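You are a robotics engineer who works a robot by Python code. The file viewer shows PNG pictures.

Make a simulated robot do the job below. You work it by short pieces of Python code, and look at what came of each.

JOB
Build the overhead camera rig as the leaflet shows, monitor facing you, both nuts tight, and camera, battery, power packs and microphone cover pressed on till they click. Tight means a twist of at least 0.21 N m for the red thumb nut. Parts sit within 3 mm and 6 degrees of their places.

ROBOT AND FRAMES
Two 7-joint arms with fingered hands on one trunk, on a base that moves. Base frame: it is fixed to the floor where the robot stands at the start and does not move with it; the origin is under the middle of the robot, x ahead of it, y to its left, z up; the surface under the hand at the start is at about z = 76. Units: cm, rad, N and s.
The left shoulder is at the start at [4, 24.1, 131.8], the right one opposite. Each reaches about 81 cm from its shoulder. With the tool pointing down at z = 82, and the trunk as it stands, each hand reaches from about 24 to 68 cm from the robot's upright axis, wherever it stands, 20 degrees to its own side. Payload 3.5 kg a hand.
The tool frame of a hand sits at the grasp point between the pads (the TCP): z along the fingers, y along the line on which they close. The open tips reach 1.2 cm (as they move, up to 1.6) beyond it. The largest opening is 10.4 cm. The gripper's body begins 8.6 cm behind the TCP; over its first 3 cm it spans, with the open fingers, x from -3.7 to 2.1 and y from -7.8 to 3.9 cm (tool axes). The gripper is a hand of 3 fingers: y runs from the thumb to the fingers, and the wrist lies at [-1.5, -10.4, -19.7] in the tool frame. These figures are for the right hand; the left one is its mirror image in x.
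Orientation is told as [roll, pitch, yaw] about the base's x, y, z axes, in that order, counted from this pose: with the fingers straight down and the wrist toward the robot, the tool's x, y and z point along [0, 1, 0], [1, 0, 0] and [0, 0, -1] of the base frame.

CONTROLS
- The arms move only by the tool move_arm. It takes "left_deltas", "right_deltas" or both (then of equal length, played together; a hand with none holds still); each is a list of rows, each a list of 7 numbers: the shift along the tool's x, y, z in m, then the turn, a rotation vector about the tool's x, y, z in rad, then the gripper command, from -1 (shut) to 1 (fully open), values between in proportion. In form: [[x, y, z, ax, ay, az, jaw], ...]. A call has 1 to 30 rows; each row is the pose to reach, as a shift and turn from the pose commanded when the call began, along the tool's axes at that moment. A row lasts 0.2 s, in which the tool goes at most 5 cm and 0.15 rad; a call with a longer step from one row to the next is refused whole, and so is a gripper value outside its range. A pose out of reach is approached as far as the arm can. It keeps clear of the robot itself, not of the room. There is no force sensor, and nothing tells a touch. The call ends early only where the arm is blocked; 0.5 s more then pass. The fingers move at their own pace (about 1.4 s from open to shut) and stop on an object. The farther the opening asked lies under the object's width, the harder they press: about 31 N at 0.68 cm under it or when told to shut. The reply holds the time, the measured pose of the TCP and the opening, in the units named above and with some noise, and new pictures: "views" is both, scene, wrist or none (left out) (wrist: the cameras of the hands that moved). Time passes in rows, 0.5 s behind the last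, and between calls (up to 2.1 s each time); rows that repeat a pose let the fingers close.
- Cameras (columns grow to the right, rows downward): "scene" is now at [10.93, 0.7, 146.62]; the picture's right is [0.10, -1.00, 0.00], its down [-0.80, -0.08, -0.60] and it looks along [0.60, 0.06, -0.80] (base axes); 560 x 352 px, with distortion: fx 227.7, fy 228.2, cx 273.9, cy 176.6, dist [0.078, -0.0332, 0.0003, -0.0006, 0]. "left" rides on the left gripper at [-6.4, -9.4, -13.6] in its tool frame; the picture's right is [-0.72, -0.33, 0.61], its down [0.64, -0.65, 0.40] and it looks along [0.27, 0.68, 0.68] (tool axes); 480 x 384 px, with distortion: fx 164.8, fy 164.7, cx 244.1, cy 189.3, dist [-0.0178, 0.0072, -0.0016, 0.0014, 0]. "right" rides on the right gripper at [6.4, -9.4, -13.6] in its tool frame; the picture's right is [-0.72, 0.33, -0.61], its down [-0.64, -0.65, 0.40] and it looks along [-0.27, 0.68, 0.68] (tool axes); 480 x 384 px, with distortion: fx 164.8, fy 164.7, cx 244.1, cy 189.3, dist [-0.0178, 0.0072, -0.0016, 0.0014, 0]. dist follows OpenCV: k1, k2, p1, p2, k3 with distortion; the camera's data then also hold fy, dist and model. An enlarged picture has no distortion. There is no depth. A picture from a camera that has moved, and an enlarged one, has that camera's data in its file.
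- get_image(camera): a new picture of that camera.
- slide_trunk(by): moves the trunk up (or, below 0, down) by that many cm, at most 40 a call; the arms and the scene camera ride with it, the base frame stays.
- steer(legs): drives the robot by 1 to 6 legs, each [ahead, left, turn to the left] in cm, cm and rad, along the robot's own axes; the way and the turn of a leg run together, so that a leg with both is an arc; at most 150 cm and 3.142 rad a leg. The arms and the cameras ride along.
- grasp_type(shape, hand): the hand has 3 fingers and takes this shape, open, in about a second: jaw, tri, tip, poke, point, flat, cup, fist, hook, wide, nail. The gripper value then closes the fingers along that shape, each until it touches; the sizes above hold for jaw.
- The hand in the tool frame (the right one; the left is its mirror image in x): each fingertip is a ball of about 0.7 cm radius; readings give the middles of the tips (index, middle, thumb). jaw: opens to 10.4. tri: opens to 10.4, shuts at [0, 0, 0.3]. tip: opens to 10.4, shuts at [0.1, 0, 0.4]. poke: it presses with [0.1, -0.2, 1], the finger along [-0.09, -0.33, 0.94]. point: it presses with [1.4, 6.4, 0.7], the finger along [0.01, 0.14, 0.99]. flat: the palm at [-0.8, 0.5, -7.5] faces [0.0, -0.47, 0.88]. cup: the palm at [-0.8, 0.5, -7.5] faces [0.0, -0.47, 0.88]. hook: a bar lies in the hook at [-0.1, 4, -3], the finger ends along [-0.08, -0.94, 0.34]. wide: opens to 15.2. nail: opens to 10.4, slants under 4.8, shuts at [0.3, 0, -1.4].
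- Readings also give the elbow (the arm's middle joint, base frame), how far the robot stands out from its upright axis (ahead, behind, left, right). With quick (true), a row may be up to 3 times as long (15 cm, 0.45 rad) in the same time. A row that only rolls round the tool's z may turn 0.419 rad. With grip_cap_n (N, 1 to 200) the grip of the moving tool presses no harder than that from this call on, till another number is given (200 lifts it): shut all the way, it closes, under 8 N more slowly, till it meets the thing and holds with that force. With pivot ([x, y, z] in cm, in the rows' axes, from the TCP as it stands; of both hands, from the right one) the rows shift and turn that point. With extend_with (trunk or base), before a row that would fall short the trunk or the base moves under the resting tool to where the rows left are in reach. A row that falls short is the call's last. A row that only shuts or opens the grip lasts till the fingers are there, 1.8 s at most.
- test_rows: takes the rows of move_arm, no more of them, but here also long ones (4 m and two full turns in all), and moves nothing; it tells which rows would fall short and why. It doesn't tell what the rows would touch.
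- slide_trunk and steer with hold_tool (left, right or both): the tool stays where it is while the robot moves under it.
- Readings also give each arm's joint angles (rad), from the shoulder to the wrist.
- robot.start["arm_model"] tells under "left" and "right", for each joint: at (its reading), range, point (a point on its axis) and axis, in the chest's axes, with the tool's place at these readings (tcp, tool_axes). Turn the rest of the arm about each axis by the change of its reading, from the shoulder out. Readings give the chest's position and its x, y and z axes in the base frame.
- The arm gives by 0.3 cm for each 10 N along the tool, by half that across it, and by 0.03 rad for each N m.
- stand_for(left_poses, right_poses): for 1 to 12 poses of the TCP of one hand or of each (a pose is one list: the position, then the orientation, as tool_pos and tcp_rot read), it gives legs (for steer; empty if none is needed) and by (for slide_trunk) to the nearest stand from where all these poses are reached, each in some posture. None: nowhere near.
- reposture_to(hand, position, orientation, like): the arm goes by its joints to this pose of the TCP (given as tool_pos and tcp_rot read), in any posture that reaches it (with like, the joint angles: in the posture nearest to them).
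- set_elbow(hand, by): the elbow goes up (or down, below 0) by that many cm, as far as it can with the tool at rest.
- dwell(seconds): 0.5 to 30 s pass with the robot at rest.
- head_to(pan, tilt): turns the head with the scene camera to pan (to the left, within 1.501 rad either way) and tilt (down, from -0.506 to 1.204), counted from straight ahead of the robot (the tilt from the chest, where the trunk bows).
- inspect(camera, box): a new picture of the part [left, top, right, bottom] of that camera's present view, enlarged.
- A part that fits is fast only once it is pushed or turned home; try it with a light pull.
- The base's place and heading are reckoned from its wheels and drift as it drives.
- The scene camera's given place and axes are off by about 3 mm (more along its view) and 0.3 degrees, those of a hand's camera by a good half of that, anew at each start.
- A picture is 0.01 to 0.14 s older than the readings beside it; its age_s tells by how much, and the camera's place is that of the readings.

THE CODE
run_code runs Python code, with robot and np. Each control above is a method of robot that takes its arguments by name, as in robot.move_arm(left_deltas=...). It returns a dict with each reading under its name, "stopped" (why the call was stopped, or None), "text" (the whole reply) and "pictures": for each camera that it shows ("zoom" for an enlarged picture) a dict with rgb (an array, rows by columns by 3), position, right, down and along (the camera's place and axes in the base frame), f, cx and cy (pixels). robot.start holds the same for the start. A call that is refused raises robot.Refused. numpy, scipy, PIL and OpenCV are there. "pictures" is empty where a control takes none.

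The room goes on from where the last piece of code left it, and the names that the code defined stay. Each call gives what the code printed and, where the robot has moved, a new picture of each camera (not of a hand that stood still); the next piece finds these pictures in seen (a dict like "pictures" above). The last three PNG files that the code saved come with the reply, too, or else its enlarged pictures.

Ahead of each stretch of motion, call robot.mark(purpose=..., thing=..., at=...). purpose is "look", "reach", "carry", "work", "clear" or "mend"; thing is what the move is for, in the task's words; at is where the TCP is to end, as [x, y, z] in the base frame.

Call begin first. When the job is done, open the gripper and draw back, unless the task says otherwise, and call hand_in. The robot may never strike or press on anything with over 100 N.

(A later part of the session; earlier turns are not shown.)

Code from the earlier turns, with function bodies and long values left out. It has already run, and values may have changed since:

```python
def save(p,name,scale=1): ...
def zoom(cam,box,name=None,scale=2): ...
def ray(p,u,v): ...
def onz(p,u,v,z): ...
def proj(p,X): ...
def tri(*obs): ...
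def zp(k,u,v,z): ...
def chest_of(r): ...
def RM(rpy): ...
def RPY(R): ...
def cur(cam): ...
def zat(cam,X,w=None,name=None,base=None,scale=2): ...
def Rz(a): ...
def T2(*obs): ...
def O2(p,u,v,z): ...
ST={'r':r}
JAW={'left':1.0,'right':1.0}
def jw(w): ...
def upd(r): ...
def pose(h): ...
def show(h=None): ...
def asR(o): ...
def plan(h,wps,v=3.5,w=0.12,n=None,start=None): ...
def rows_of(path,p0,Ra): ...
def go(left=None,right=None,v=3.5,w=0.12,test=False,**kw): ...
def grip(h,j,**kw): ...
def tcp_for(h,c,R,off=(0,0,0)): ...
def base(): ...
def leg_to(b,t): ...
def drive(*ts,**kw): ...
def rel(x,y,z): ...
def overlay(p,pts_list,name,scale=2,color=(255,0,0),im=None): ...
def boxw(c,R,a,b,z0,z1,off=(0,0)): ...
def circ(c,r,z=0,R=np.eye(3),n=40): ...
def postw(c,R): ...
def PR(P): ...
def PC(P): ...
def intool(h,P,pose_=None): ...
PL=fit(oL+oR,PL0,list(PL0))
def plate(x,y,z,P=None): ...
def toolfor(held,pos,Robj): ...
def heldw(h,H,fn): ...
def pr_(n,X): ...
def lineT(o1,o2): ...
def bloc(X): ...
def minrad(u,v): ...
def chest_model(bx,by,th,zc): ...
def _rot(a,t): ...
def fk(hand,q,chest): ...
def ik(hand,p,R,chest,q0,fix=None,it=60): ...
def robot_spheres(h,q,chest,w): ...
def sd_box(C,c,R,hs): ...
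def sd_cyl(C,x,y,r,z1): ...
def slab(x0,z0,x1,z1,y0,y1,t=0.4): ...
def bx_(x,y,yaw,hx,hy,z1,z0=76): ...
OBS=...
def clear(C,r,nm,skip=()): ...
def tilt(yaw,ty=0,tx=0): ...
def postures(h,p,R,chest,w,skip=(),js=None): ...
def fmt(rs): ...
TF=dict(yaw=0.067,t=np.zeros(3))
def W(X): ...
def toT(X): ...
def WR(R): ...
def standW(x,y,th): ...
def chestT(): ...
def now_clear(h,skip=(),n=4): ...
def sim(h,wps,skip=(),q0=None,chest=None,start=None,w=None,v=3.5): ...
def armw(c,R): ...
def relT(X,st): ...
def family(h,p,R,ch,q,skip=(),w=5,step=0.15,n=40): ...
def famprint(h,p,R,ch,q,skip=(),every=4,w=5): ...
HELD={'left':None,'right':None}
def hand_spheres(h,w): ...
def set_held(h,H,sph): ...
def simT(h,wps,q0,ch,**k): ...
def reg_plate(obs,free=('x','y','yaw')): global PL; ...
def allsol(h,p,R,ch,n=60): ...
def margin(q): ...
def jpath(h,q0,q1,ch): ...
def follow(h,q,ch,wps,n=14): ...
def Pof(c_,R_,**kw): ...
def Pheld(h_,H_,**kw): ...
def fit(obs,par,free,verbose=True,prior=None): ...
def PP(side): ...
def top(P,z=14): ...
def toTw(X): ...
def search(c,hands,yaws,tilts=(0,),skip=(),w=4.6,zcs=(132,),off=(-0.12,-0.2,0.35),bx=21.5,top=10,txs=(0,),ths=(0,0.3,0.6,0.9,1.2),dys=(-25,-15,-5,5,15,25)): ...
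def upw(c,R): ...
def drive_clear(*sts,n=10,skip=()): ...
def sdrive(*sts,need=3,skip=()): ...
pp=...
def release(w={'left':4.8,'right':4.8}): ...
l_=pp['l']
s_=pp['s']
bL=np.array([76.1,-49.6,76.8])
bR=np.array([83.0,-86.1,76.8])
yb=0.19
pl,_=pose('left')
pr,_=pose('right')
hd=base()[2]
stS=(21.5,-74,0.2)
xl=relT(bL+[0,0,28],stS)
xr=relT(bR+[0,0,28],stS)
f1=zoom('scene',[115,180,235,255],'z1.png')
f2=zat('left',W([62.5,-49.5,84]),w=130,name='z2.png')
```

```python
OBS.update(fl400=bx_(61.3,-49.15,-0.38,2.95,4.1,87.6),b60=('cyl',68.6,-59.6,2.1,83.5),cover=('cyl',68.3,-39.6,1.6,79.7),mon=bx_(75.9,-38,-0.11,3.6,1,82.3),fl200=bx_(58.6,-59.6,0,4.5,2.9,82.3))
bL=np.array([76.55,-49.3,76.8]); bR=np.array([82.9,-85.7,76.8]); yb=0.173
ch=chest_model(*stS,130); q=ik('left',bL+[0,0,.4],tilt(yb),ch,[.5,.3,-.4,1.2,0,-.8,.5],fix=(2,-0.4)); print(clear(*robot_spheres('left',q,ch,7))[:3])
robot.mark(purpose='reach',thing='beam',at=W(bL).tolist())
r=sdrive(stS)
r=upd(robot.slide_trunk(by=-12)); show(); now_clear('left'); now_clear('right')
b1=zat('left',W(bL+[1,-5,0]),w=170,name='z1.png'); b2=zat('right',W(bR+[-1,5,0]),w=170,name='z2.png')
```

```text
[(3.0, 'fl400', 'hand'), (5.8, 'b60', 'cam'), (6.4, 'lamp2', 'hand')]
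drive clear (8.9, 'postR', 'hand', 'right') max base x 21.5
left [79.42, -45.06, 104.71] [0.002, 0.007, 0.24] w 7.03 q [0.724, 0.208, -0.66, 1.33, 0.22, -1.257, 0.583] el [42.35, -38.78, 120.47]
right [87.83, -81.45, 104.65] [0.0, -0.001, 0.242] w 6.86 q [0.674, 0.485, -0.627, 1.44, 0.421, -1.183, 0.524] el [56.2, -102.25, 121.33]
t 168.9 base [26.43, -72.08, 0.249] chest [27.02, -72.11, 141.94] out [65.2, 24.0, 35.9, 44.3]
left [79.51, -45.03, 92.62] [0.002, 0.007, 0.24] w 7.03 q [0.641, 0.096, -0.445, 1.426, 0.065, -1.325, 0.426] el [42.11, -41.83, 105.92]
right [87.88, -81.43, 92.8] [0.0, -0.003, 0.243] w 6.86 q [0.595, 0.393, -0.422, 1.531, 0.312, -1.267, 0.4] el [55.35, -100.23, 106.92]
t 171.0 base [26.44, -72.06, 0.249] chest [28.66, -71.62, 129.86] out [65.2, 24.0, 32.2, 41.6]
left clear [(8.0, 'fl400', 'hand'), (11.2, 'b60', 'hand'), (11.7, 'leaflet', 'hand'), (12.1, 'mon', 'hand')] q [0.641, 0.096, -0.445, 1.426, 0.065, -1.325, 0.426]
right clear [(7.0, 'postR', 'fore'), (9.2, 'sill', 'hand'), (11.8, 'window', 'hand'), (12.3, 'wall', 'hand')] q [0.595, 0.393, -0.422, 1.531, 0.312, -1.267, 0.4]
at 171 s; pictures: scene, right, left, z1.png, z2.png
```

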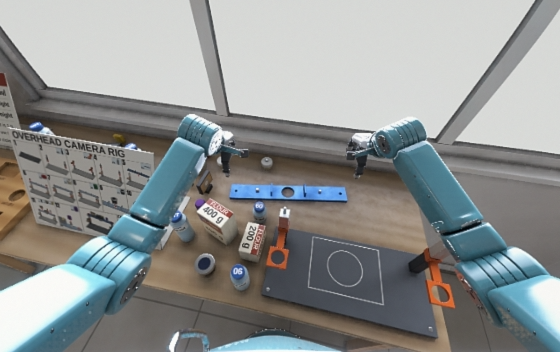

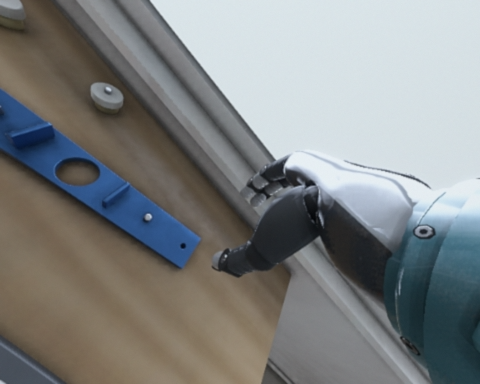

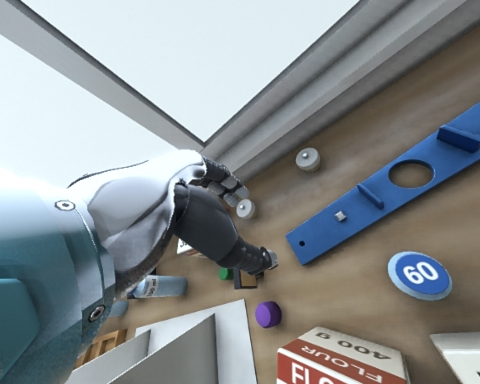

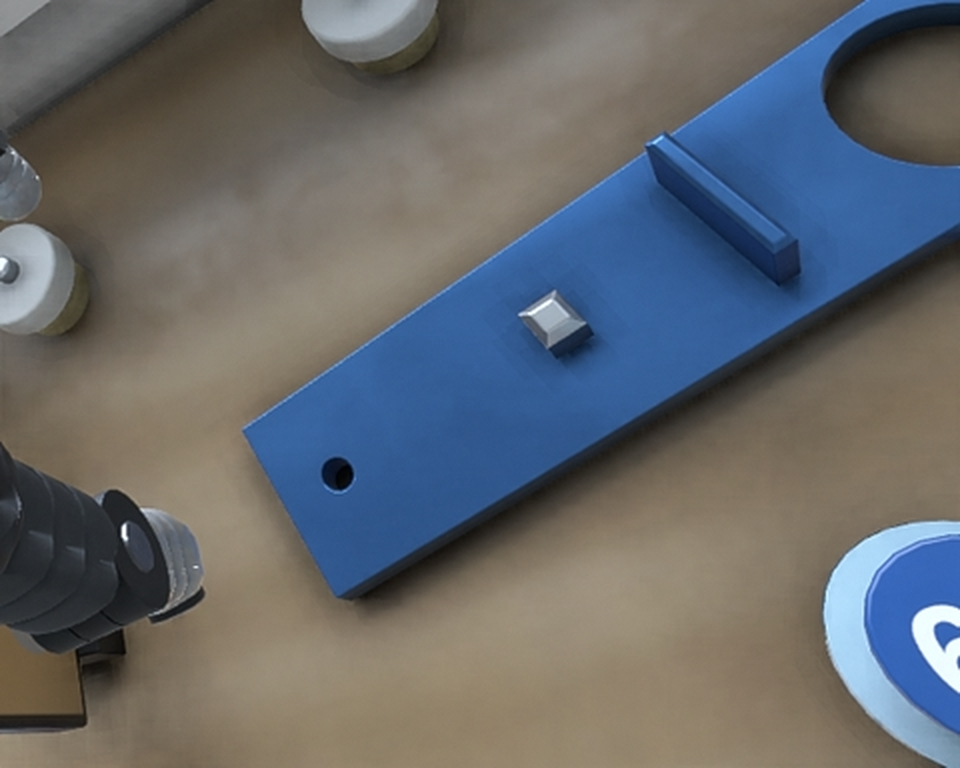

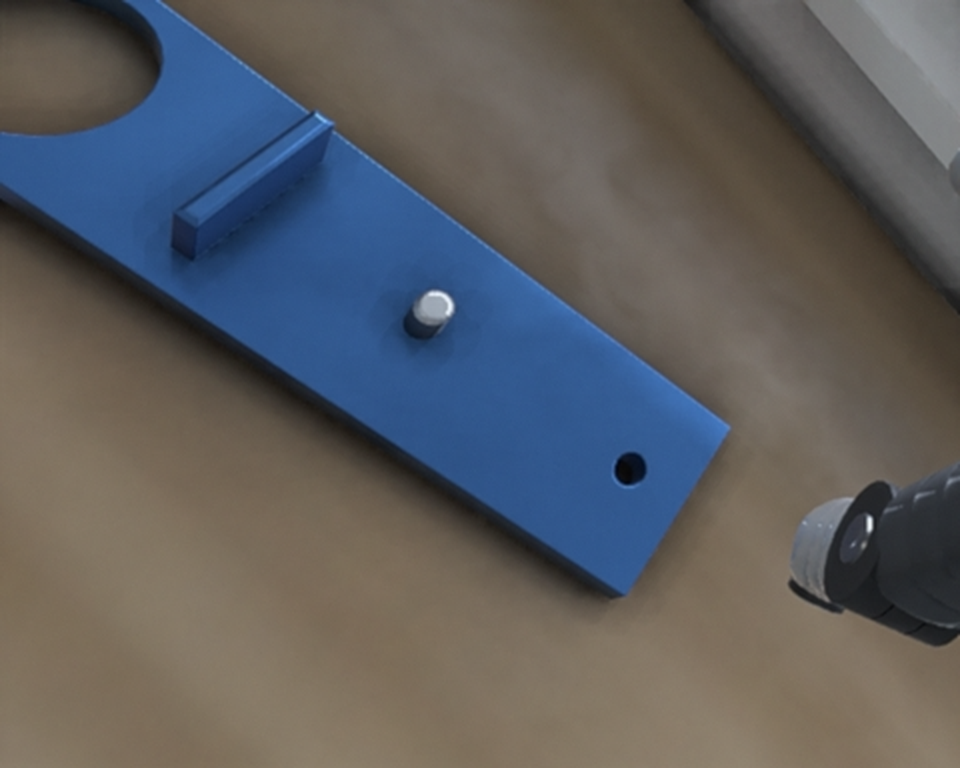

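```python
o1=[(b1,'0,D,0',338,474),(b1,'bw,Lb,0',243,430),(b1,'-bw,Lb,0',339,597),(b1,'-bw,Lb,-t',352,600),(b1,['bw,Lb,0','bw,0,0'],865,2),(b1,['-bw,Lb,0','-bw,0,0'],958,222),(b1,'-.5,ys-.5,0',595,335),(b1,'-.5,ys+.5,0',559,358),(b1,'0,ys,hq',551,315),(b1,'-ww,yo,0',781,285),(b1,'-ww,yi,0',801,273),(b1,'-ww,yo,hw',776,250),(b1,'ww,yo,hw',646,146)]+[(b1,['circ','0,0,0','Rl'],u,v) for u,v in((822,85),(870,147),(940,166),(858,27))]+[(b1,['circ','0,D,0','rh'],u,v) for u,v in((321,474),(355,474),(338,456),(338,492))]
o2=[(b2,'0,-D,0',630,469),(b2,'bw,-Lb,0',731,428),(b2,'-bw,-Lb,0',626,596),(b2,'-bw,-Lb,-t',612,599),(b2,['bw,-Lb,0','bw,0,0'],163,0),(b2,['-bw,-Lb,0','-bw,0,0'],0,183),(b2,'0,-yr,hr',436,304),(b2,'0,-yr,0',423,319),(b2,'-ww,-yo,0',192,259),(b2,'-ww,-yi,0',171,246),(b2,'-ww,-yo,hw',195,228),(b2,'ww,-yo,hw',334,124)]+[(b2,['circ','0,0,0','Rl'],u,v) for u,v in((162,55),(130,110),(45,134))]
B0=dict(x=83,y=-63,z=77.4,yaw=0.22,D=18.5,bw=2.8,Lb=20.4,t=1.2,ys=11,hq=1.3,ww=2,yo=6,yi=5.5,hw=2.2,Rl=2.2,rh=.48,yr=11,hr=1.6)
BM=fit(o1+o2,B0,[k for k in B0 if k!='D'])
Bl=fit(o1,BM,['x','y','z','yaw']); Br=fit(o2,BM,['x','y','z','yaw'])
hL=PC(Bl)+PR(Bl)@[0,18.5,0]; hR=PC(Br)+PR(Br)@[0,-18.5,0]; print(hL,hR,np.linalg.norm(hL-hR))
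print(O2(b1,338,474,77.4),O2(b2,630,469,77.4))
```

```text
x=83.931(0.019) y=-62.999(0.008) z=77.031(0.055) yaw=0.222(0.0) bw=2.897(0.011) Lb=20.376(0.021) t=1.224(0.07) ys=10.630(0.018) hq=1.394(0.085) ww=1.993(0.011) yo=5.916(0.017) yi=5.362(0.023) hw=2.434(0.043) Rl=2.159(0.016) rh=0.541(0.015) yr=10.991(0.021) hr=1.766(0.085) | rms 0.060 max 0.21@16
x=84.005(0.015) y=-63.008(0.008) z=76.843(0.032) yaw=0.223(0.001) | rms 0.056 max 0.22@16
x=83.927(0.015) y=-62.984(0.01) z=77.207(0.034) yaw=0.217(0.001) | rms 0.035 max 0.11@0
[ 79.908 -44.968  76.843] [ 87.918 -81.049  77.207] 36.9613481957807
[ 79.794 -45.186  77.4  ] [ 87.811 -80.904  77.4  ]
at 171 s; pictures: none, as the robot has not moved
```

```python
BEAM=dict(D=18.5,bw=2.87,Lb=20.38,t=1.2)
yB=0.22; hL=np.array([79.84,-45.09,77.2]); hR=np.array([87.9,-81.05,77.2])
gl=tcp_for('left',hL,yB,(0.1,-0.1,0))+[0,0,0.1]; gr=tcp_for('right',hR,yB,(0.1,-0.1,0))+[0,0,0.1]
go(left=[(gl+[0,0,5],yB,jw(8)),(gl,None)],right=[(gr+[0,0,5],yB,jw(8)),(gr,None)],v=2.5); now_clear('left'); now_clear('right')
def beamw(c,R):
    R=Rz(R) if np.ndim(R)==0 else R
    return boxw(c,R,BEAM['bw'],BEAM['Lb'],-BEAM['t'],0)+circ(np.array(c)+R@[0,18.5,0],.5,0,R)+circ(np.array(c)+R@[0,-18.5,0],.5,0,R)
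cB=(hL+hR)/2
b1=zat('left',hL+[0.3,-1.5,0],w=130); overlay(b1,beamw(cB,yB),'z1.png'); b2=zat('right',hR+[-.3,1.5,0],w=130); overlay(b2,beamw(cB,yB),'z2.png');
```

```text
left at [79.8, -45.21, 77.34] [0.001, -0.003, 0.221] w 8.07 err [-0.12 -0.24  0.04]
right at [88.1, -81.05, 77.12] [-0.001, -0.001, 0.218] w 7.89 err [ 0.08  0.08 -0.18]
left clear [(3.0, 'fl400', 'hand'), (5.8, 'b60', 'hand'), (6.5, 'lamp2', 'hand'), (6.9, 'b135', 'fore')] q [0.665, 0.073, -0.637, 0.852, 0.063, -0.761, 0.571]
right clear [(5.0, 'postR', 'fore'), (6.6, 'sill', 'hand'), (9.4, 'wall', 'hand'), (9.6, 'armR', 'fore')] q [0.564, 0.25, -0.473, 0.988, 0.195, -0.761, 0.393]
at 173 s; pictures: scene, right, left, z1.png, z2.png
```

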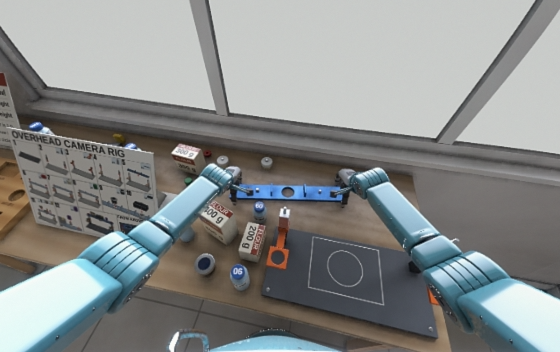

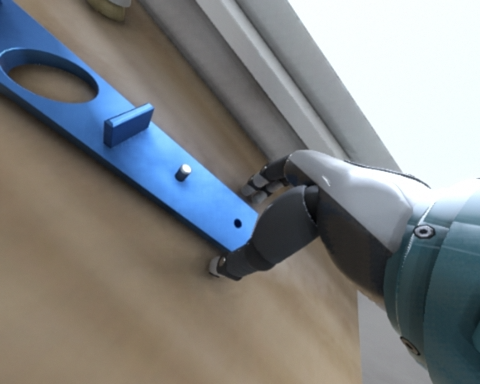

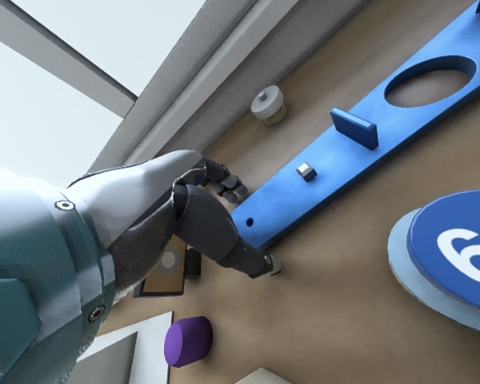

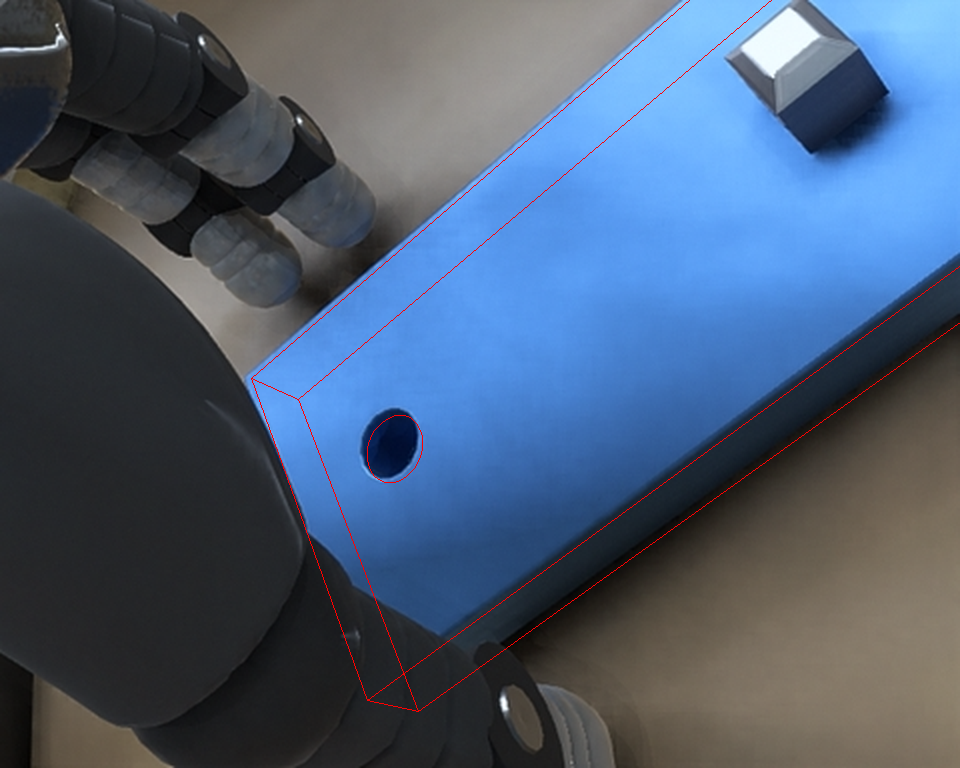

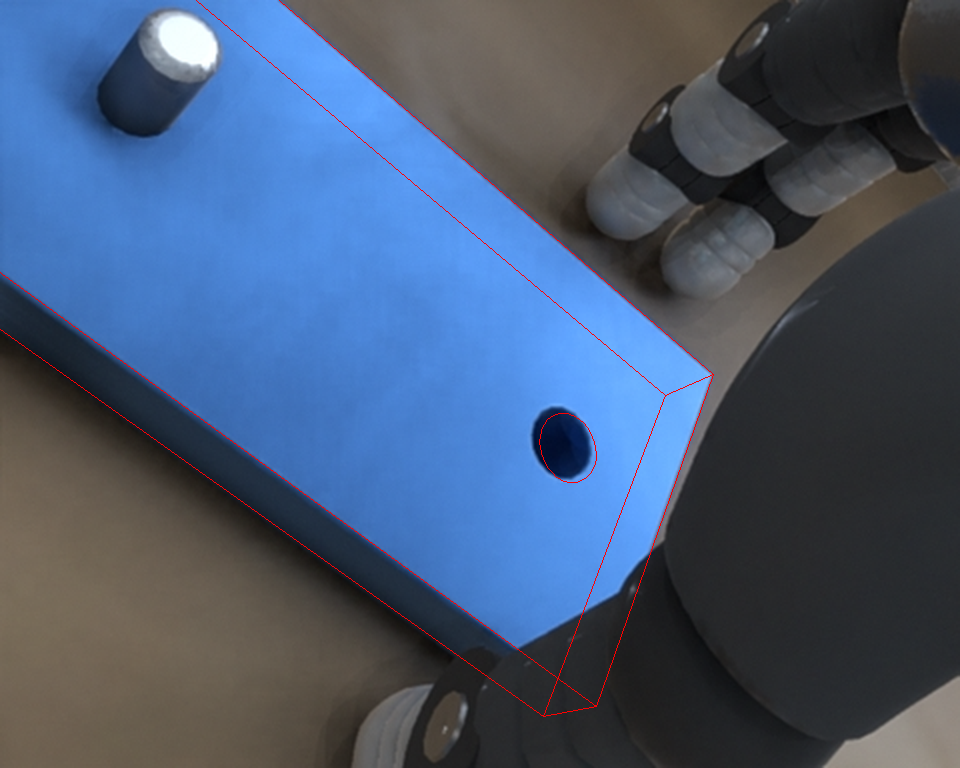

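```python
r=upd(robot.move_arm(left_deltas=[[0,0,0,0,0,0,-1]],right_deltas=[[0,0,0,0,0,0,-1]],grip_cap_n=20)); JAW['left']=JAW['right']=-1
print(r['left_width'],r['right_width'],r['left_fingertips'],r['right_fingertips'])
def go_rigid(c0,R0_,wps,v=3,w=0.1,test=False):
    path=plan('left',wps,v=v,w=w,start=(np.array(c0,float),R0_)); st={h:pose(h) for h in('left','right')}; a={}
    for h in st:
        p,R=st[h]; lp_=R0_.T@(p-c0); lR=R0_.T@R
        a[h+'_deltas']=rows_of([(c+Rb@lp_,Rb@lR,JAW[h]) for c,Rb,_ in path],p,R)
    if test: print(robot.test_rows(**a)['text']); return
    r=upd(robot.move_arm(**a)); c,Rb,_=path[-1]
    for h in st: print(h,r[h+'_tool_pos'],r[h+'_tcp_rot'],r[h+'_width'],'err',(np.array(r[h+'_tool_pos'])-(c+Rb@R0_.T@(st[h][0]-c0))).round(2))
robot.mark(purpose='carry',thing='beam',at=plate(0,18.5,18.4).tolist())
go_rigid(cB,Rz(yB),[(cB+[0,0,10],Rz(yB))],v=2)
b1=zat('left',hL+[0.3,-1.5,10],w=130); overlay(b1,beamw(cB+[0,0,10],yB),'z1.png'); b2=zat('right',hR+[-.3,1.5,10],w=130); overlay(b2,beamw(cB+[0,0,10],yB),'z2.png');
ch=chest_model(*toT([*base()[:2],0])[:2],base()[2]-TF['yaw'],142)
for h,e in(('left',[61.7,-68.9,0]),('right',[61.7,-105.9,0])):
    q=np.array(ST['r'][h+'_joint angles']); q2,m=follow(h,q,ch,[(np.array(e)+[0,0,100],tilt(0)),(np.array(e)+[0,0,95],tilt(0))]); print(h,q2,m)
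```

```text
5.07 5.11 [[-0.65, 3.19, 0.28], [1.13, 3.32, 0.42], [-0.06, -3.46, 0.29]] [[0.6, 3.19, 0.42], [-1.09, 3.12, 0.44], [-0.08, -3.59, 0.26]]
left [79.83, -45.07, 87.48] [0.001, -0.001, 0.221] 5.03 err [0.05 0.12 0.16]
right [87.92, -81.08, 87.18] [-0.001, 0.001, 0.218] 4.96 err [-0.21 -0.05  0.04]
left [ 0.311  0.028 -0.927  1.56  -0.191 -1.237  0.781] 0.42496654610414347
right [-0.443  0.711  0.029  1.987  0.3   -0.887  0.591] 0.3739590007596143
at 177 s; pictures: scene, right, left, z1.png, z2.png
```

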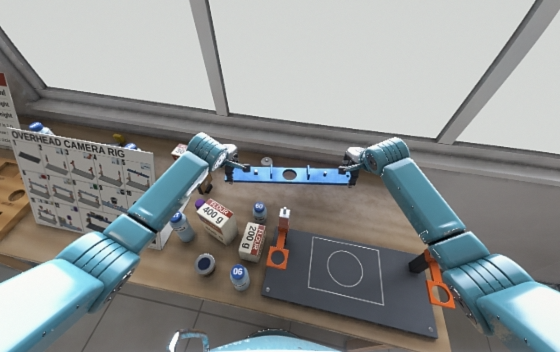

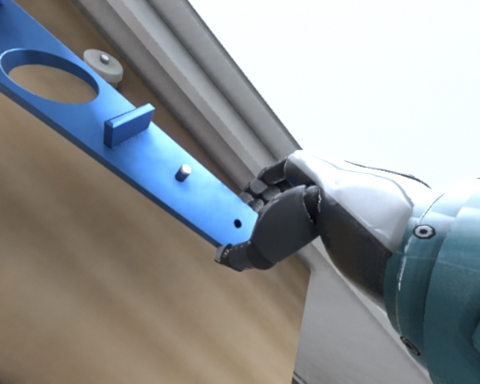

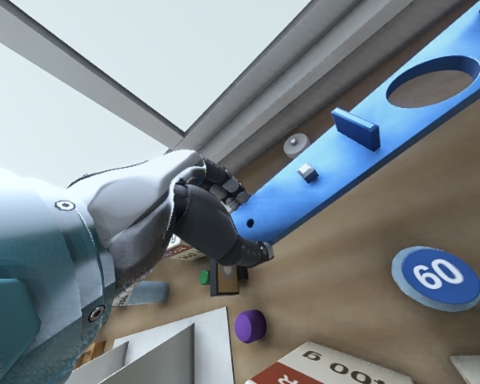

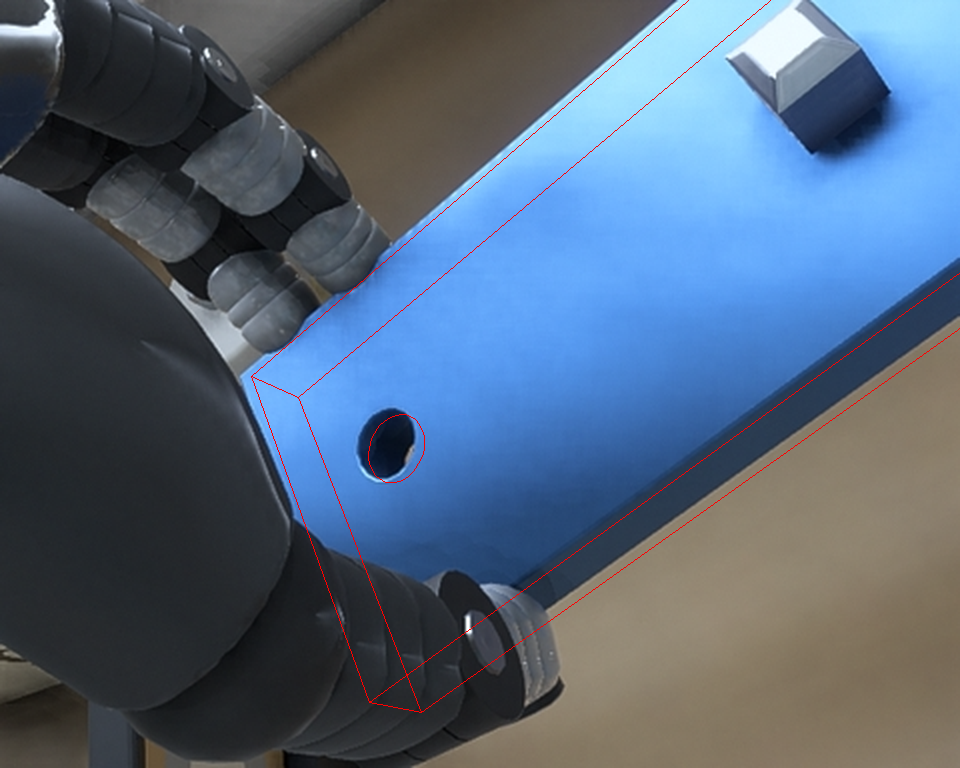

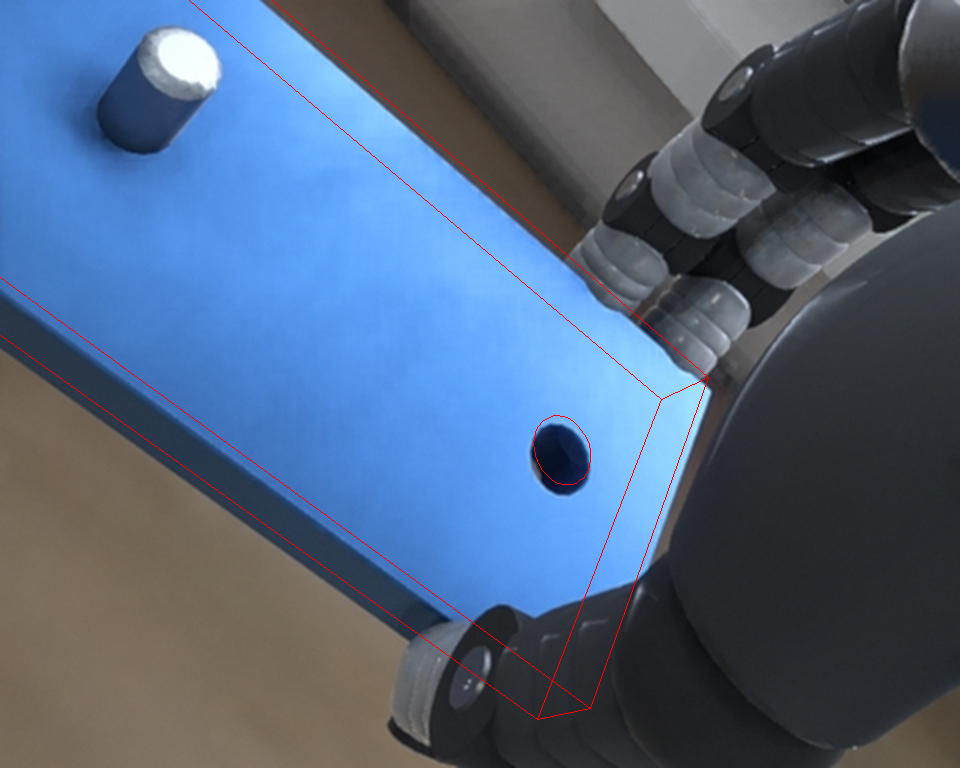

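```python
r=upd(robot.slide_trunk(by=13)); show()
pl,_=pose('left'); pr,_=pose('right'); c0=cB+[0,0,(pl[2]+pr[2])/2-77.23]; print(c0,np.linalg.norm(pl-pr))
wps=[((c0+plate(0,0,23.3))/2+[0,0,0.5],Rz((yB+PL['yaw'])/2)),(plate(0,0,22.3),Rz(PL['yaw']))]
go_rigid(c0,Rz(yB),wps,test=True)
go_rigid(c0,Rz(yB),wps,v=2.5)
b1=zat('left',plate(0,17.5,17.5),w=150,name='z1.png'); b2=zat('right',plate(0,-17.5,17.5),w=150,name='z2.png'); b3=zoom('scene',[230,170,470,320],'z3.png')
```

```text
left [79.91, -45.01, 100.17] [0.001, -0.001, 0.221] w 5.03 q [0.609, 0.033, -0.403, 1.155, 0.028, -1.086, 0.367] el [41.57, -43.61, 119.38]
right [88.05, -81.14, 100.2] [-0.001, 0.001, 0.216] w 4.94 q [0.536, 0.239, -0.319, 1.278, 0.187, -1.096, 0.293] el [52.78, -96.77, 118.53]
t 179.3 base [26.45, -72.06, 0.249] chest [27.15, -72.01, 142.78] out [65.2, 24.0, 30.4, 36.8]
[ 83.87  -63.07  100.155] 37.035623391540206
every row is in reach
left fingertips at the last pose, as now bent (base frame): [[69.2, -65.7, 99.3], [69.2, -64.0, 99.3], [62.5, -65.4, 99.4]]
right fingertips at the last pose, as now bent (base frame): [[70.9, -101.5, 99.1], [71.0, -103.2, 99.1], [64.3, -102.4, 99.2]]
left [65.91, -65.33, 99.68] [0.002, -0.002, 0.047] 4.88 err [-0.14 -0.07  0.17]
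right [67.93, -102.23, 99.45] [0.0, 0.0, 0.044] 4.92 err [ 0.1   0.02 -0.09]
at 182 s; pictures: scene, right, left, z1.png, z2.png, z3.png
```

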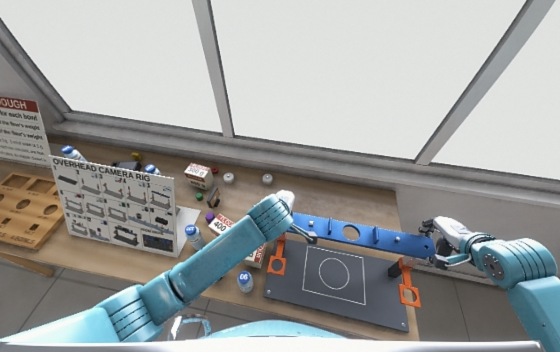

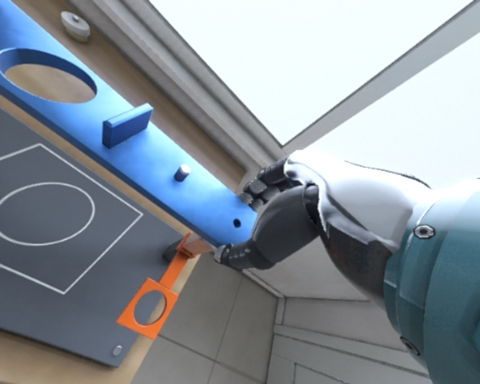

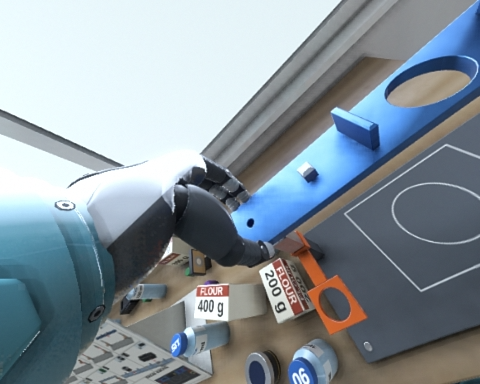

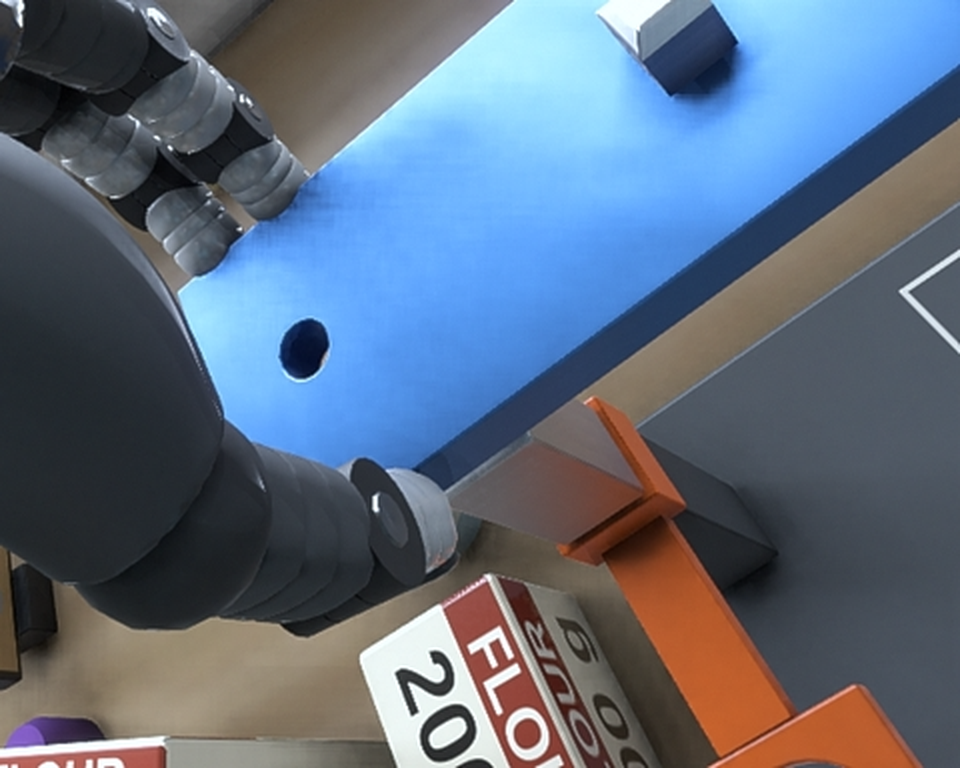

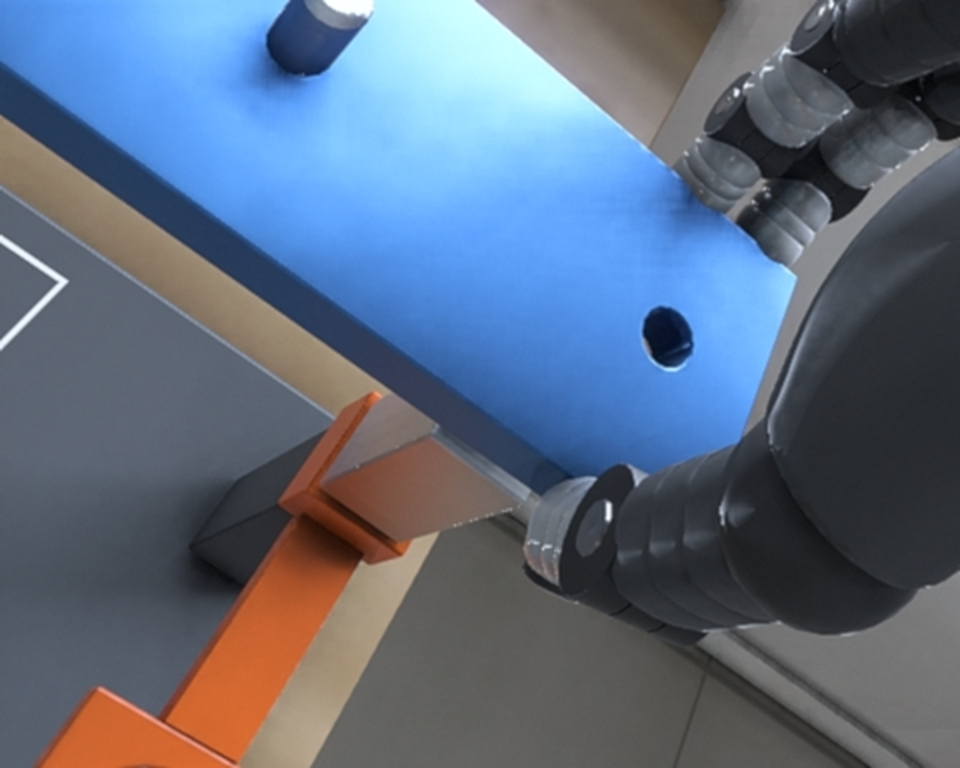

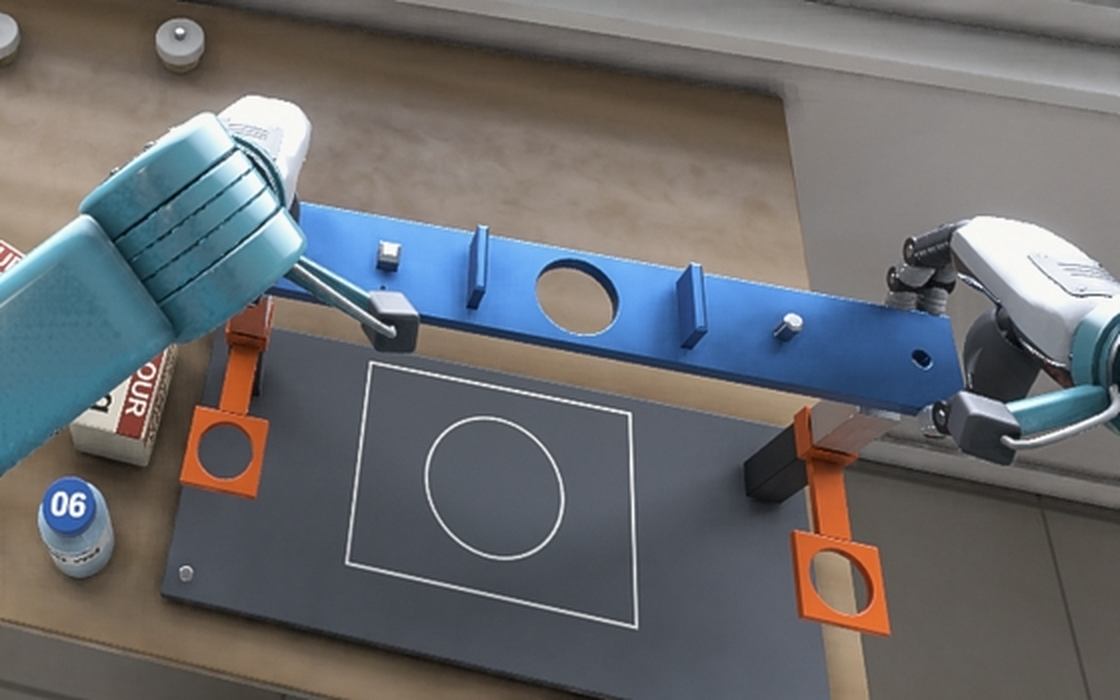

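```python
import inspect as _i
print(b1['rgb'].shape, b1['position'], b1['f'], b2['position'], b2['f'])
save(b1,'b1.png',2); save(b2,'b2.png',2)
```

```text
(384, 480, 3) [ 56.76 -72.35 113.15] 521.8 [ 58.44 -96.28 112.99] 519.8
at 182 s; pictures: b1.png, b2.png
```

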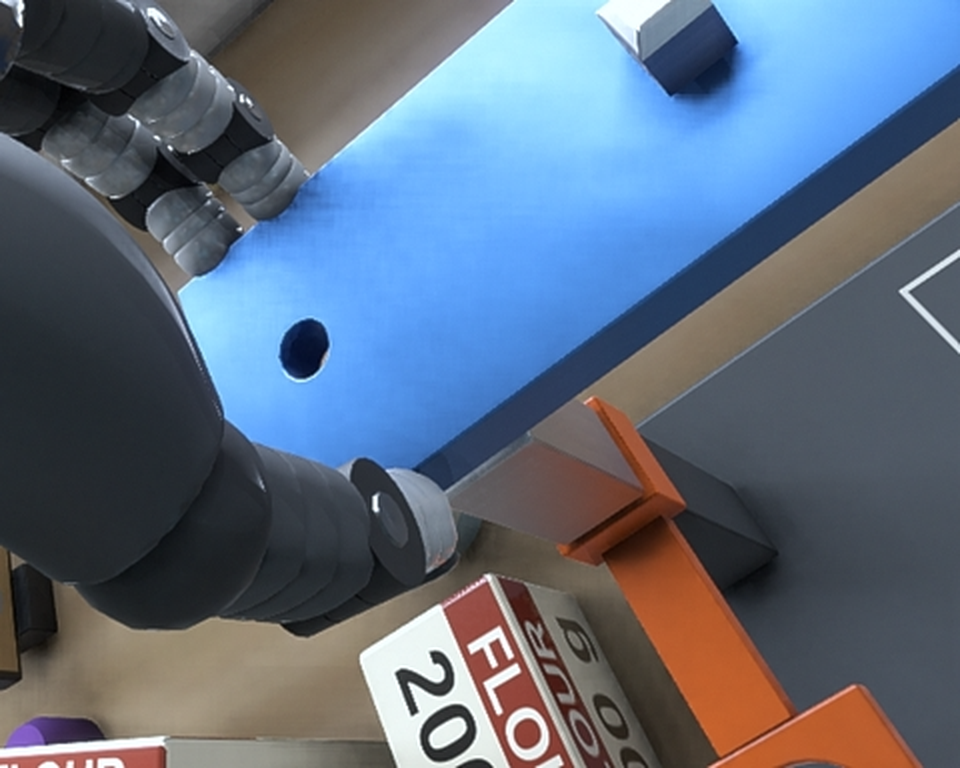

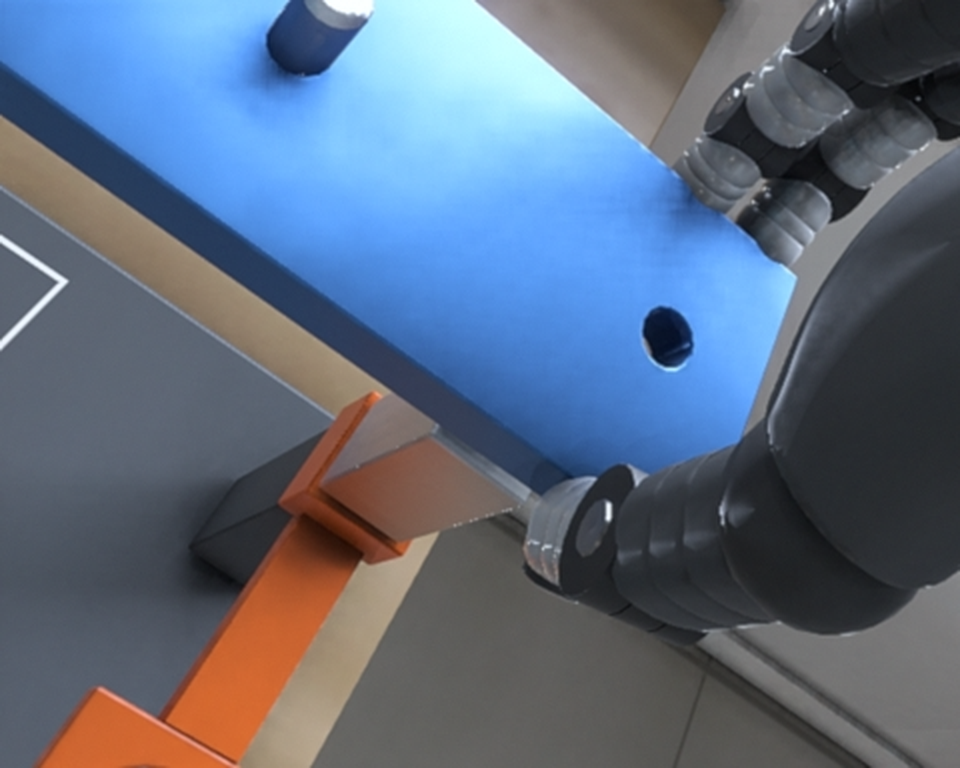

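```python
P0=dict(a=1.16,h1=11.1,h2=17.05,yaw=0.046,rx=0,ry=0,z=77.2)
oL=[(b1,'-a,-a,h2',531,437),(b1,'-a,a,h2',447,497),(b1,'-a,-a,h1',645,494),(b1,'-a,a,h1',570,543),(b1,'a,-a,h1',586,403),(b1,'-a,-a,0',779,552),(b1,'a,-a,0',731,485)]
oR=[(b2,'-a,a,h2',438,432),(b2,'-a,-a,h2',520,505),(b2,'-a,a,h1',320,487),(b2,'-a,-a,h1',397,541),(b2,'a,a,h1',382,397),(b2,'-a,a,0',189,547),(b2,'a,a,0',235,481)]
for fr in (['x','y'],['x','y','yaw','h1','h2'],['x','y','yaw','rx','ry']):
    SL=fit(oL,dict(P0,x=65.94,y=-65.1),fr); SR=fit(oR,dict(P0,x=67.62,y=-102.1),fr)
    print('  tips',top(SL,19.6).round(2),top(SR,19.6).round(2))
Bp=dict(BEAM,x=66.8,y=-83.7,z=99.5,yaw=0.045,rx=0,ry=0,ys=10.63)
ob=[(b1,'0,D,0',304,349),(b1,'bw,Lb,0',177,293),(b1,['bw,5,0','bw,20,0'],512,0),(b1,['-bw,5,0','-bw,20,0'],958,62),(b1,['-bw,5,0','-bw,20,0'],415,468),
(b2,'0,-D,0',668,338),(b2,'bw,-Lb,0',797,277),(b2,['bw,-5,0','bw,-20,0'],478,0),(b2,['-bw,-5,0','-bw,-20,0'],0,60),(b2,['-bw,-5,0','-bw,-20,0'],572,474)]
B1=fit(ob,Bp,['x','y','z','yaw','rx','ry'])
print(PC(B1)+PR(B1)@[0,18.5,0],PC(B1)+PR(B1)@[0,-18.5,0])
B1=fit(ob,Bp,['x','y','z','yaw','rx'])
print(PC(B1)+PR(B1)@[0,18.5,0],PC(B1)+PR(B1)@[0,-18.5,0])
for z in (99.3,99.5,99.7): print(z,O2(b1,304,349,z).round(2),O2(b2,668,338,z).round(2))
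print(O2(b1,903,292,77.2),plate(PL['xb'],PL['w'],0),O2(b2,66,282,77.2),plate(PL['xb'],-PL['w'],0))
```

```text
x=65.849(0.011) y=-65.356(0.012) | rms 0.083 max 0.18@1
x=67.648(0.011) y=-102.180(0.012) | rms 0.083 max 0.16@1
  tips [ 65.85 -65.36  96.8 ] [  67.65 -102.18   96.8 ]
x=65.881(0.019) y=-65.314(0.015) yaw=0.065(0.008) h1=10.979(0.06) h2=16.802(0.059) | rms 0.069 max 0.14@2
x=67.599(0.019) y=-102.182(0.014) yaw=0.002(0.008) h1=11.248(0.062) h2=17.089(0.06) | rms 0.068 max 0.12@0
  tips [ 65.88 -65.31  96.8 ] [  67.6  -102.18   96.8 ]
x=65.871(0.021) y=-65.302(0.02) yaw=0.067(0.008) rx=0.005(0.002) ry=-0.004(0.002) | rms 0.070 max 0.13@2
x=67.608(0.021) y=-102.170(0.02) yaw=-0.000(0.008) rx=0.003(0.002) ry=0.002(0.002) | rms 0.070 max 0.12@1
  tips [ 65.8 -65.4  96.8] [  67.64 -102.23   96.8 ]
x=66.881(0.024) y=-83.750(0.042) z=99.463(0.037) yaw=0.054(0.002) rx=-0.003(0.004) ry=0.009(0.008) | rms 0.032 max 0.06@6
[ 65.887 -65.276  99.412] [  67.874 -102.223   99.513]
x=66.895(0.02) y=-83.748(0.042) z=99.437(0.029) yaw=0.054(0.002) rx=-0.003(0.004) | rms 0.033 max 0.07@6
[ 65.903 -65.274  99.385] [  67.887 -102.221   99.489]
99.3 [ 65.96 -65.27  99.3 ] [  67.98 -102.27   99.3 ]
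99.5 [ 65.83 -65.38  99.5 ] [  67.84 -102.18   99.5 ]
99.7 [ 65.69 -65.48  99.7 ] [  67.7  -102.09   99.7 ]
[ 69.382 -74.089  77.2  ] [ 69.524 -74.08   77.2  ] [ 70.434 -93.12   77.2  ] [ 70.404 -93.095  77.2  ]
at 182 s; pictures: none, as the robot has not moved
```

```python
c0=PC(B1); Rb0=Rz(B1['yaw'])
robot.mark(purpose='carry',thing='blue beam',at=[65.85,-65.4,95.6])
c1=c0+[-0.155,-0.03,-1.0]; c2=c0+[-0.155,-0.03,-2.2]
go_rigid(c0,Rb0,[(c1,Rz(B1['yaw']-0.0052),0),(c2,Rz(B1['yaw']-0.0052),0)],v=0.6)
b1=zat('left',[65.85,-65.3,96],150,'b1.png'); b2=zat('right',[67.65,-102.2,96],150,'b2.png')
```

```text
left [66.03, -65.31, 97.6] [0.002, -0.001, 0.038] 4.83 err [0.18 0.05 0.12]
right [67.59, -102.15, 97.21] [0.001, 0.004, 0.042] 4.92 err [-0.09  0.12 -0.04]
at 184 s; pictures: scene, right, left, b1.png, b2.png
```

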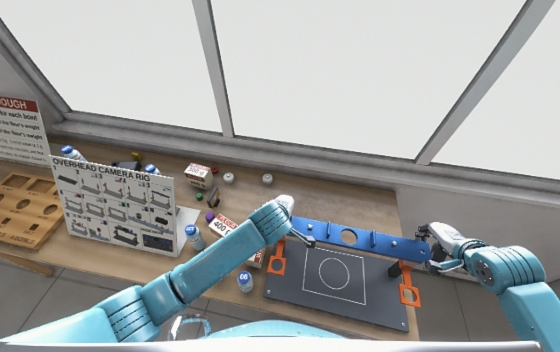

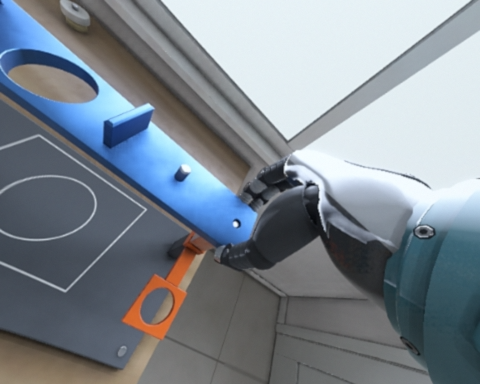

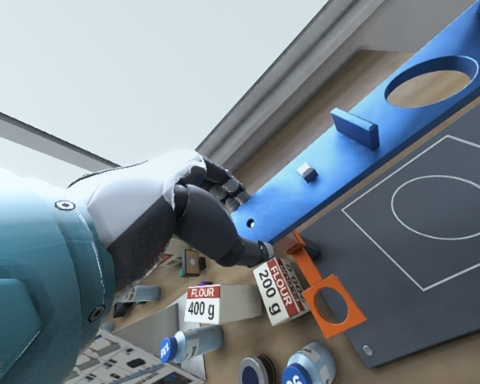

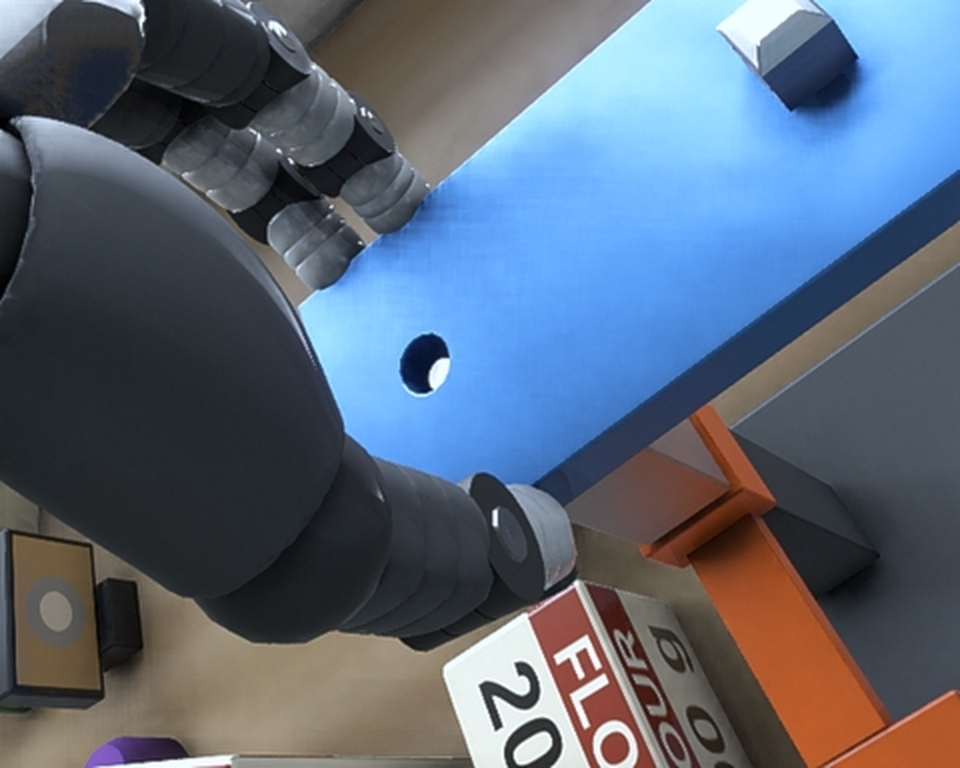

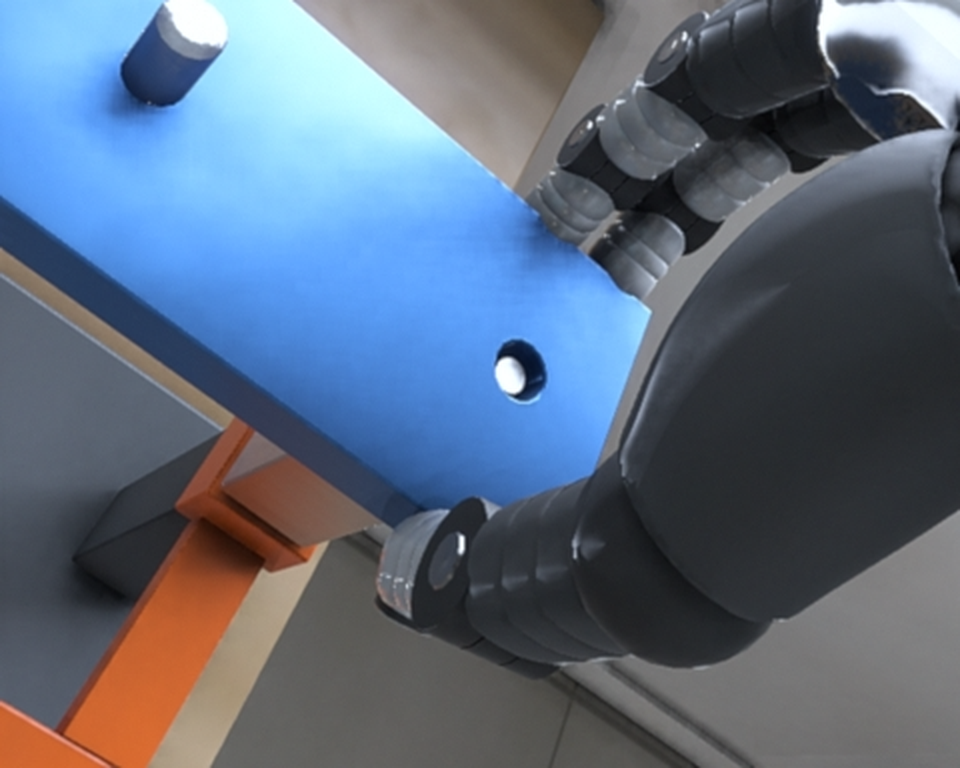

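```python
Rb=Rz(B1['yaw']-0.0052)
go_rigid(c2,Rb,[(c2+[0,0,-2.1],Rb,0)],v=0.7)
b1=zat('left',[65.85,-65.3,96],150,'b1.png'); b2=zat('right',[67.65,-102.2,96],150,'b2.png')
```

```text
left [66.06, -65.34, 95.46] [0.0, -0.004, 0.037] 4.83 err [ 0.03 -0.03 -0.04]
right [67.67, -102.32, 95.43] [-0.001, -0.001, 0.045] 4.92 err [ 0.08 -0.17  0.32]
at 185 s; pictures: scene, right, left, b1.png, b2.png
```

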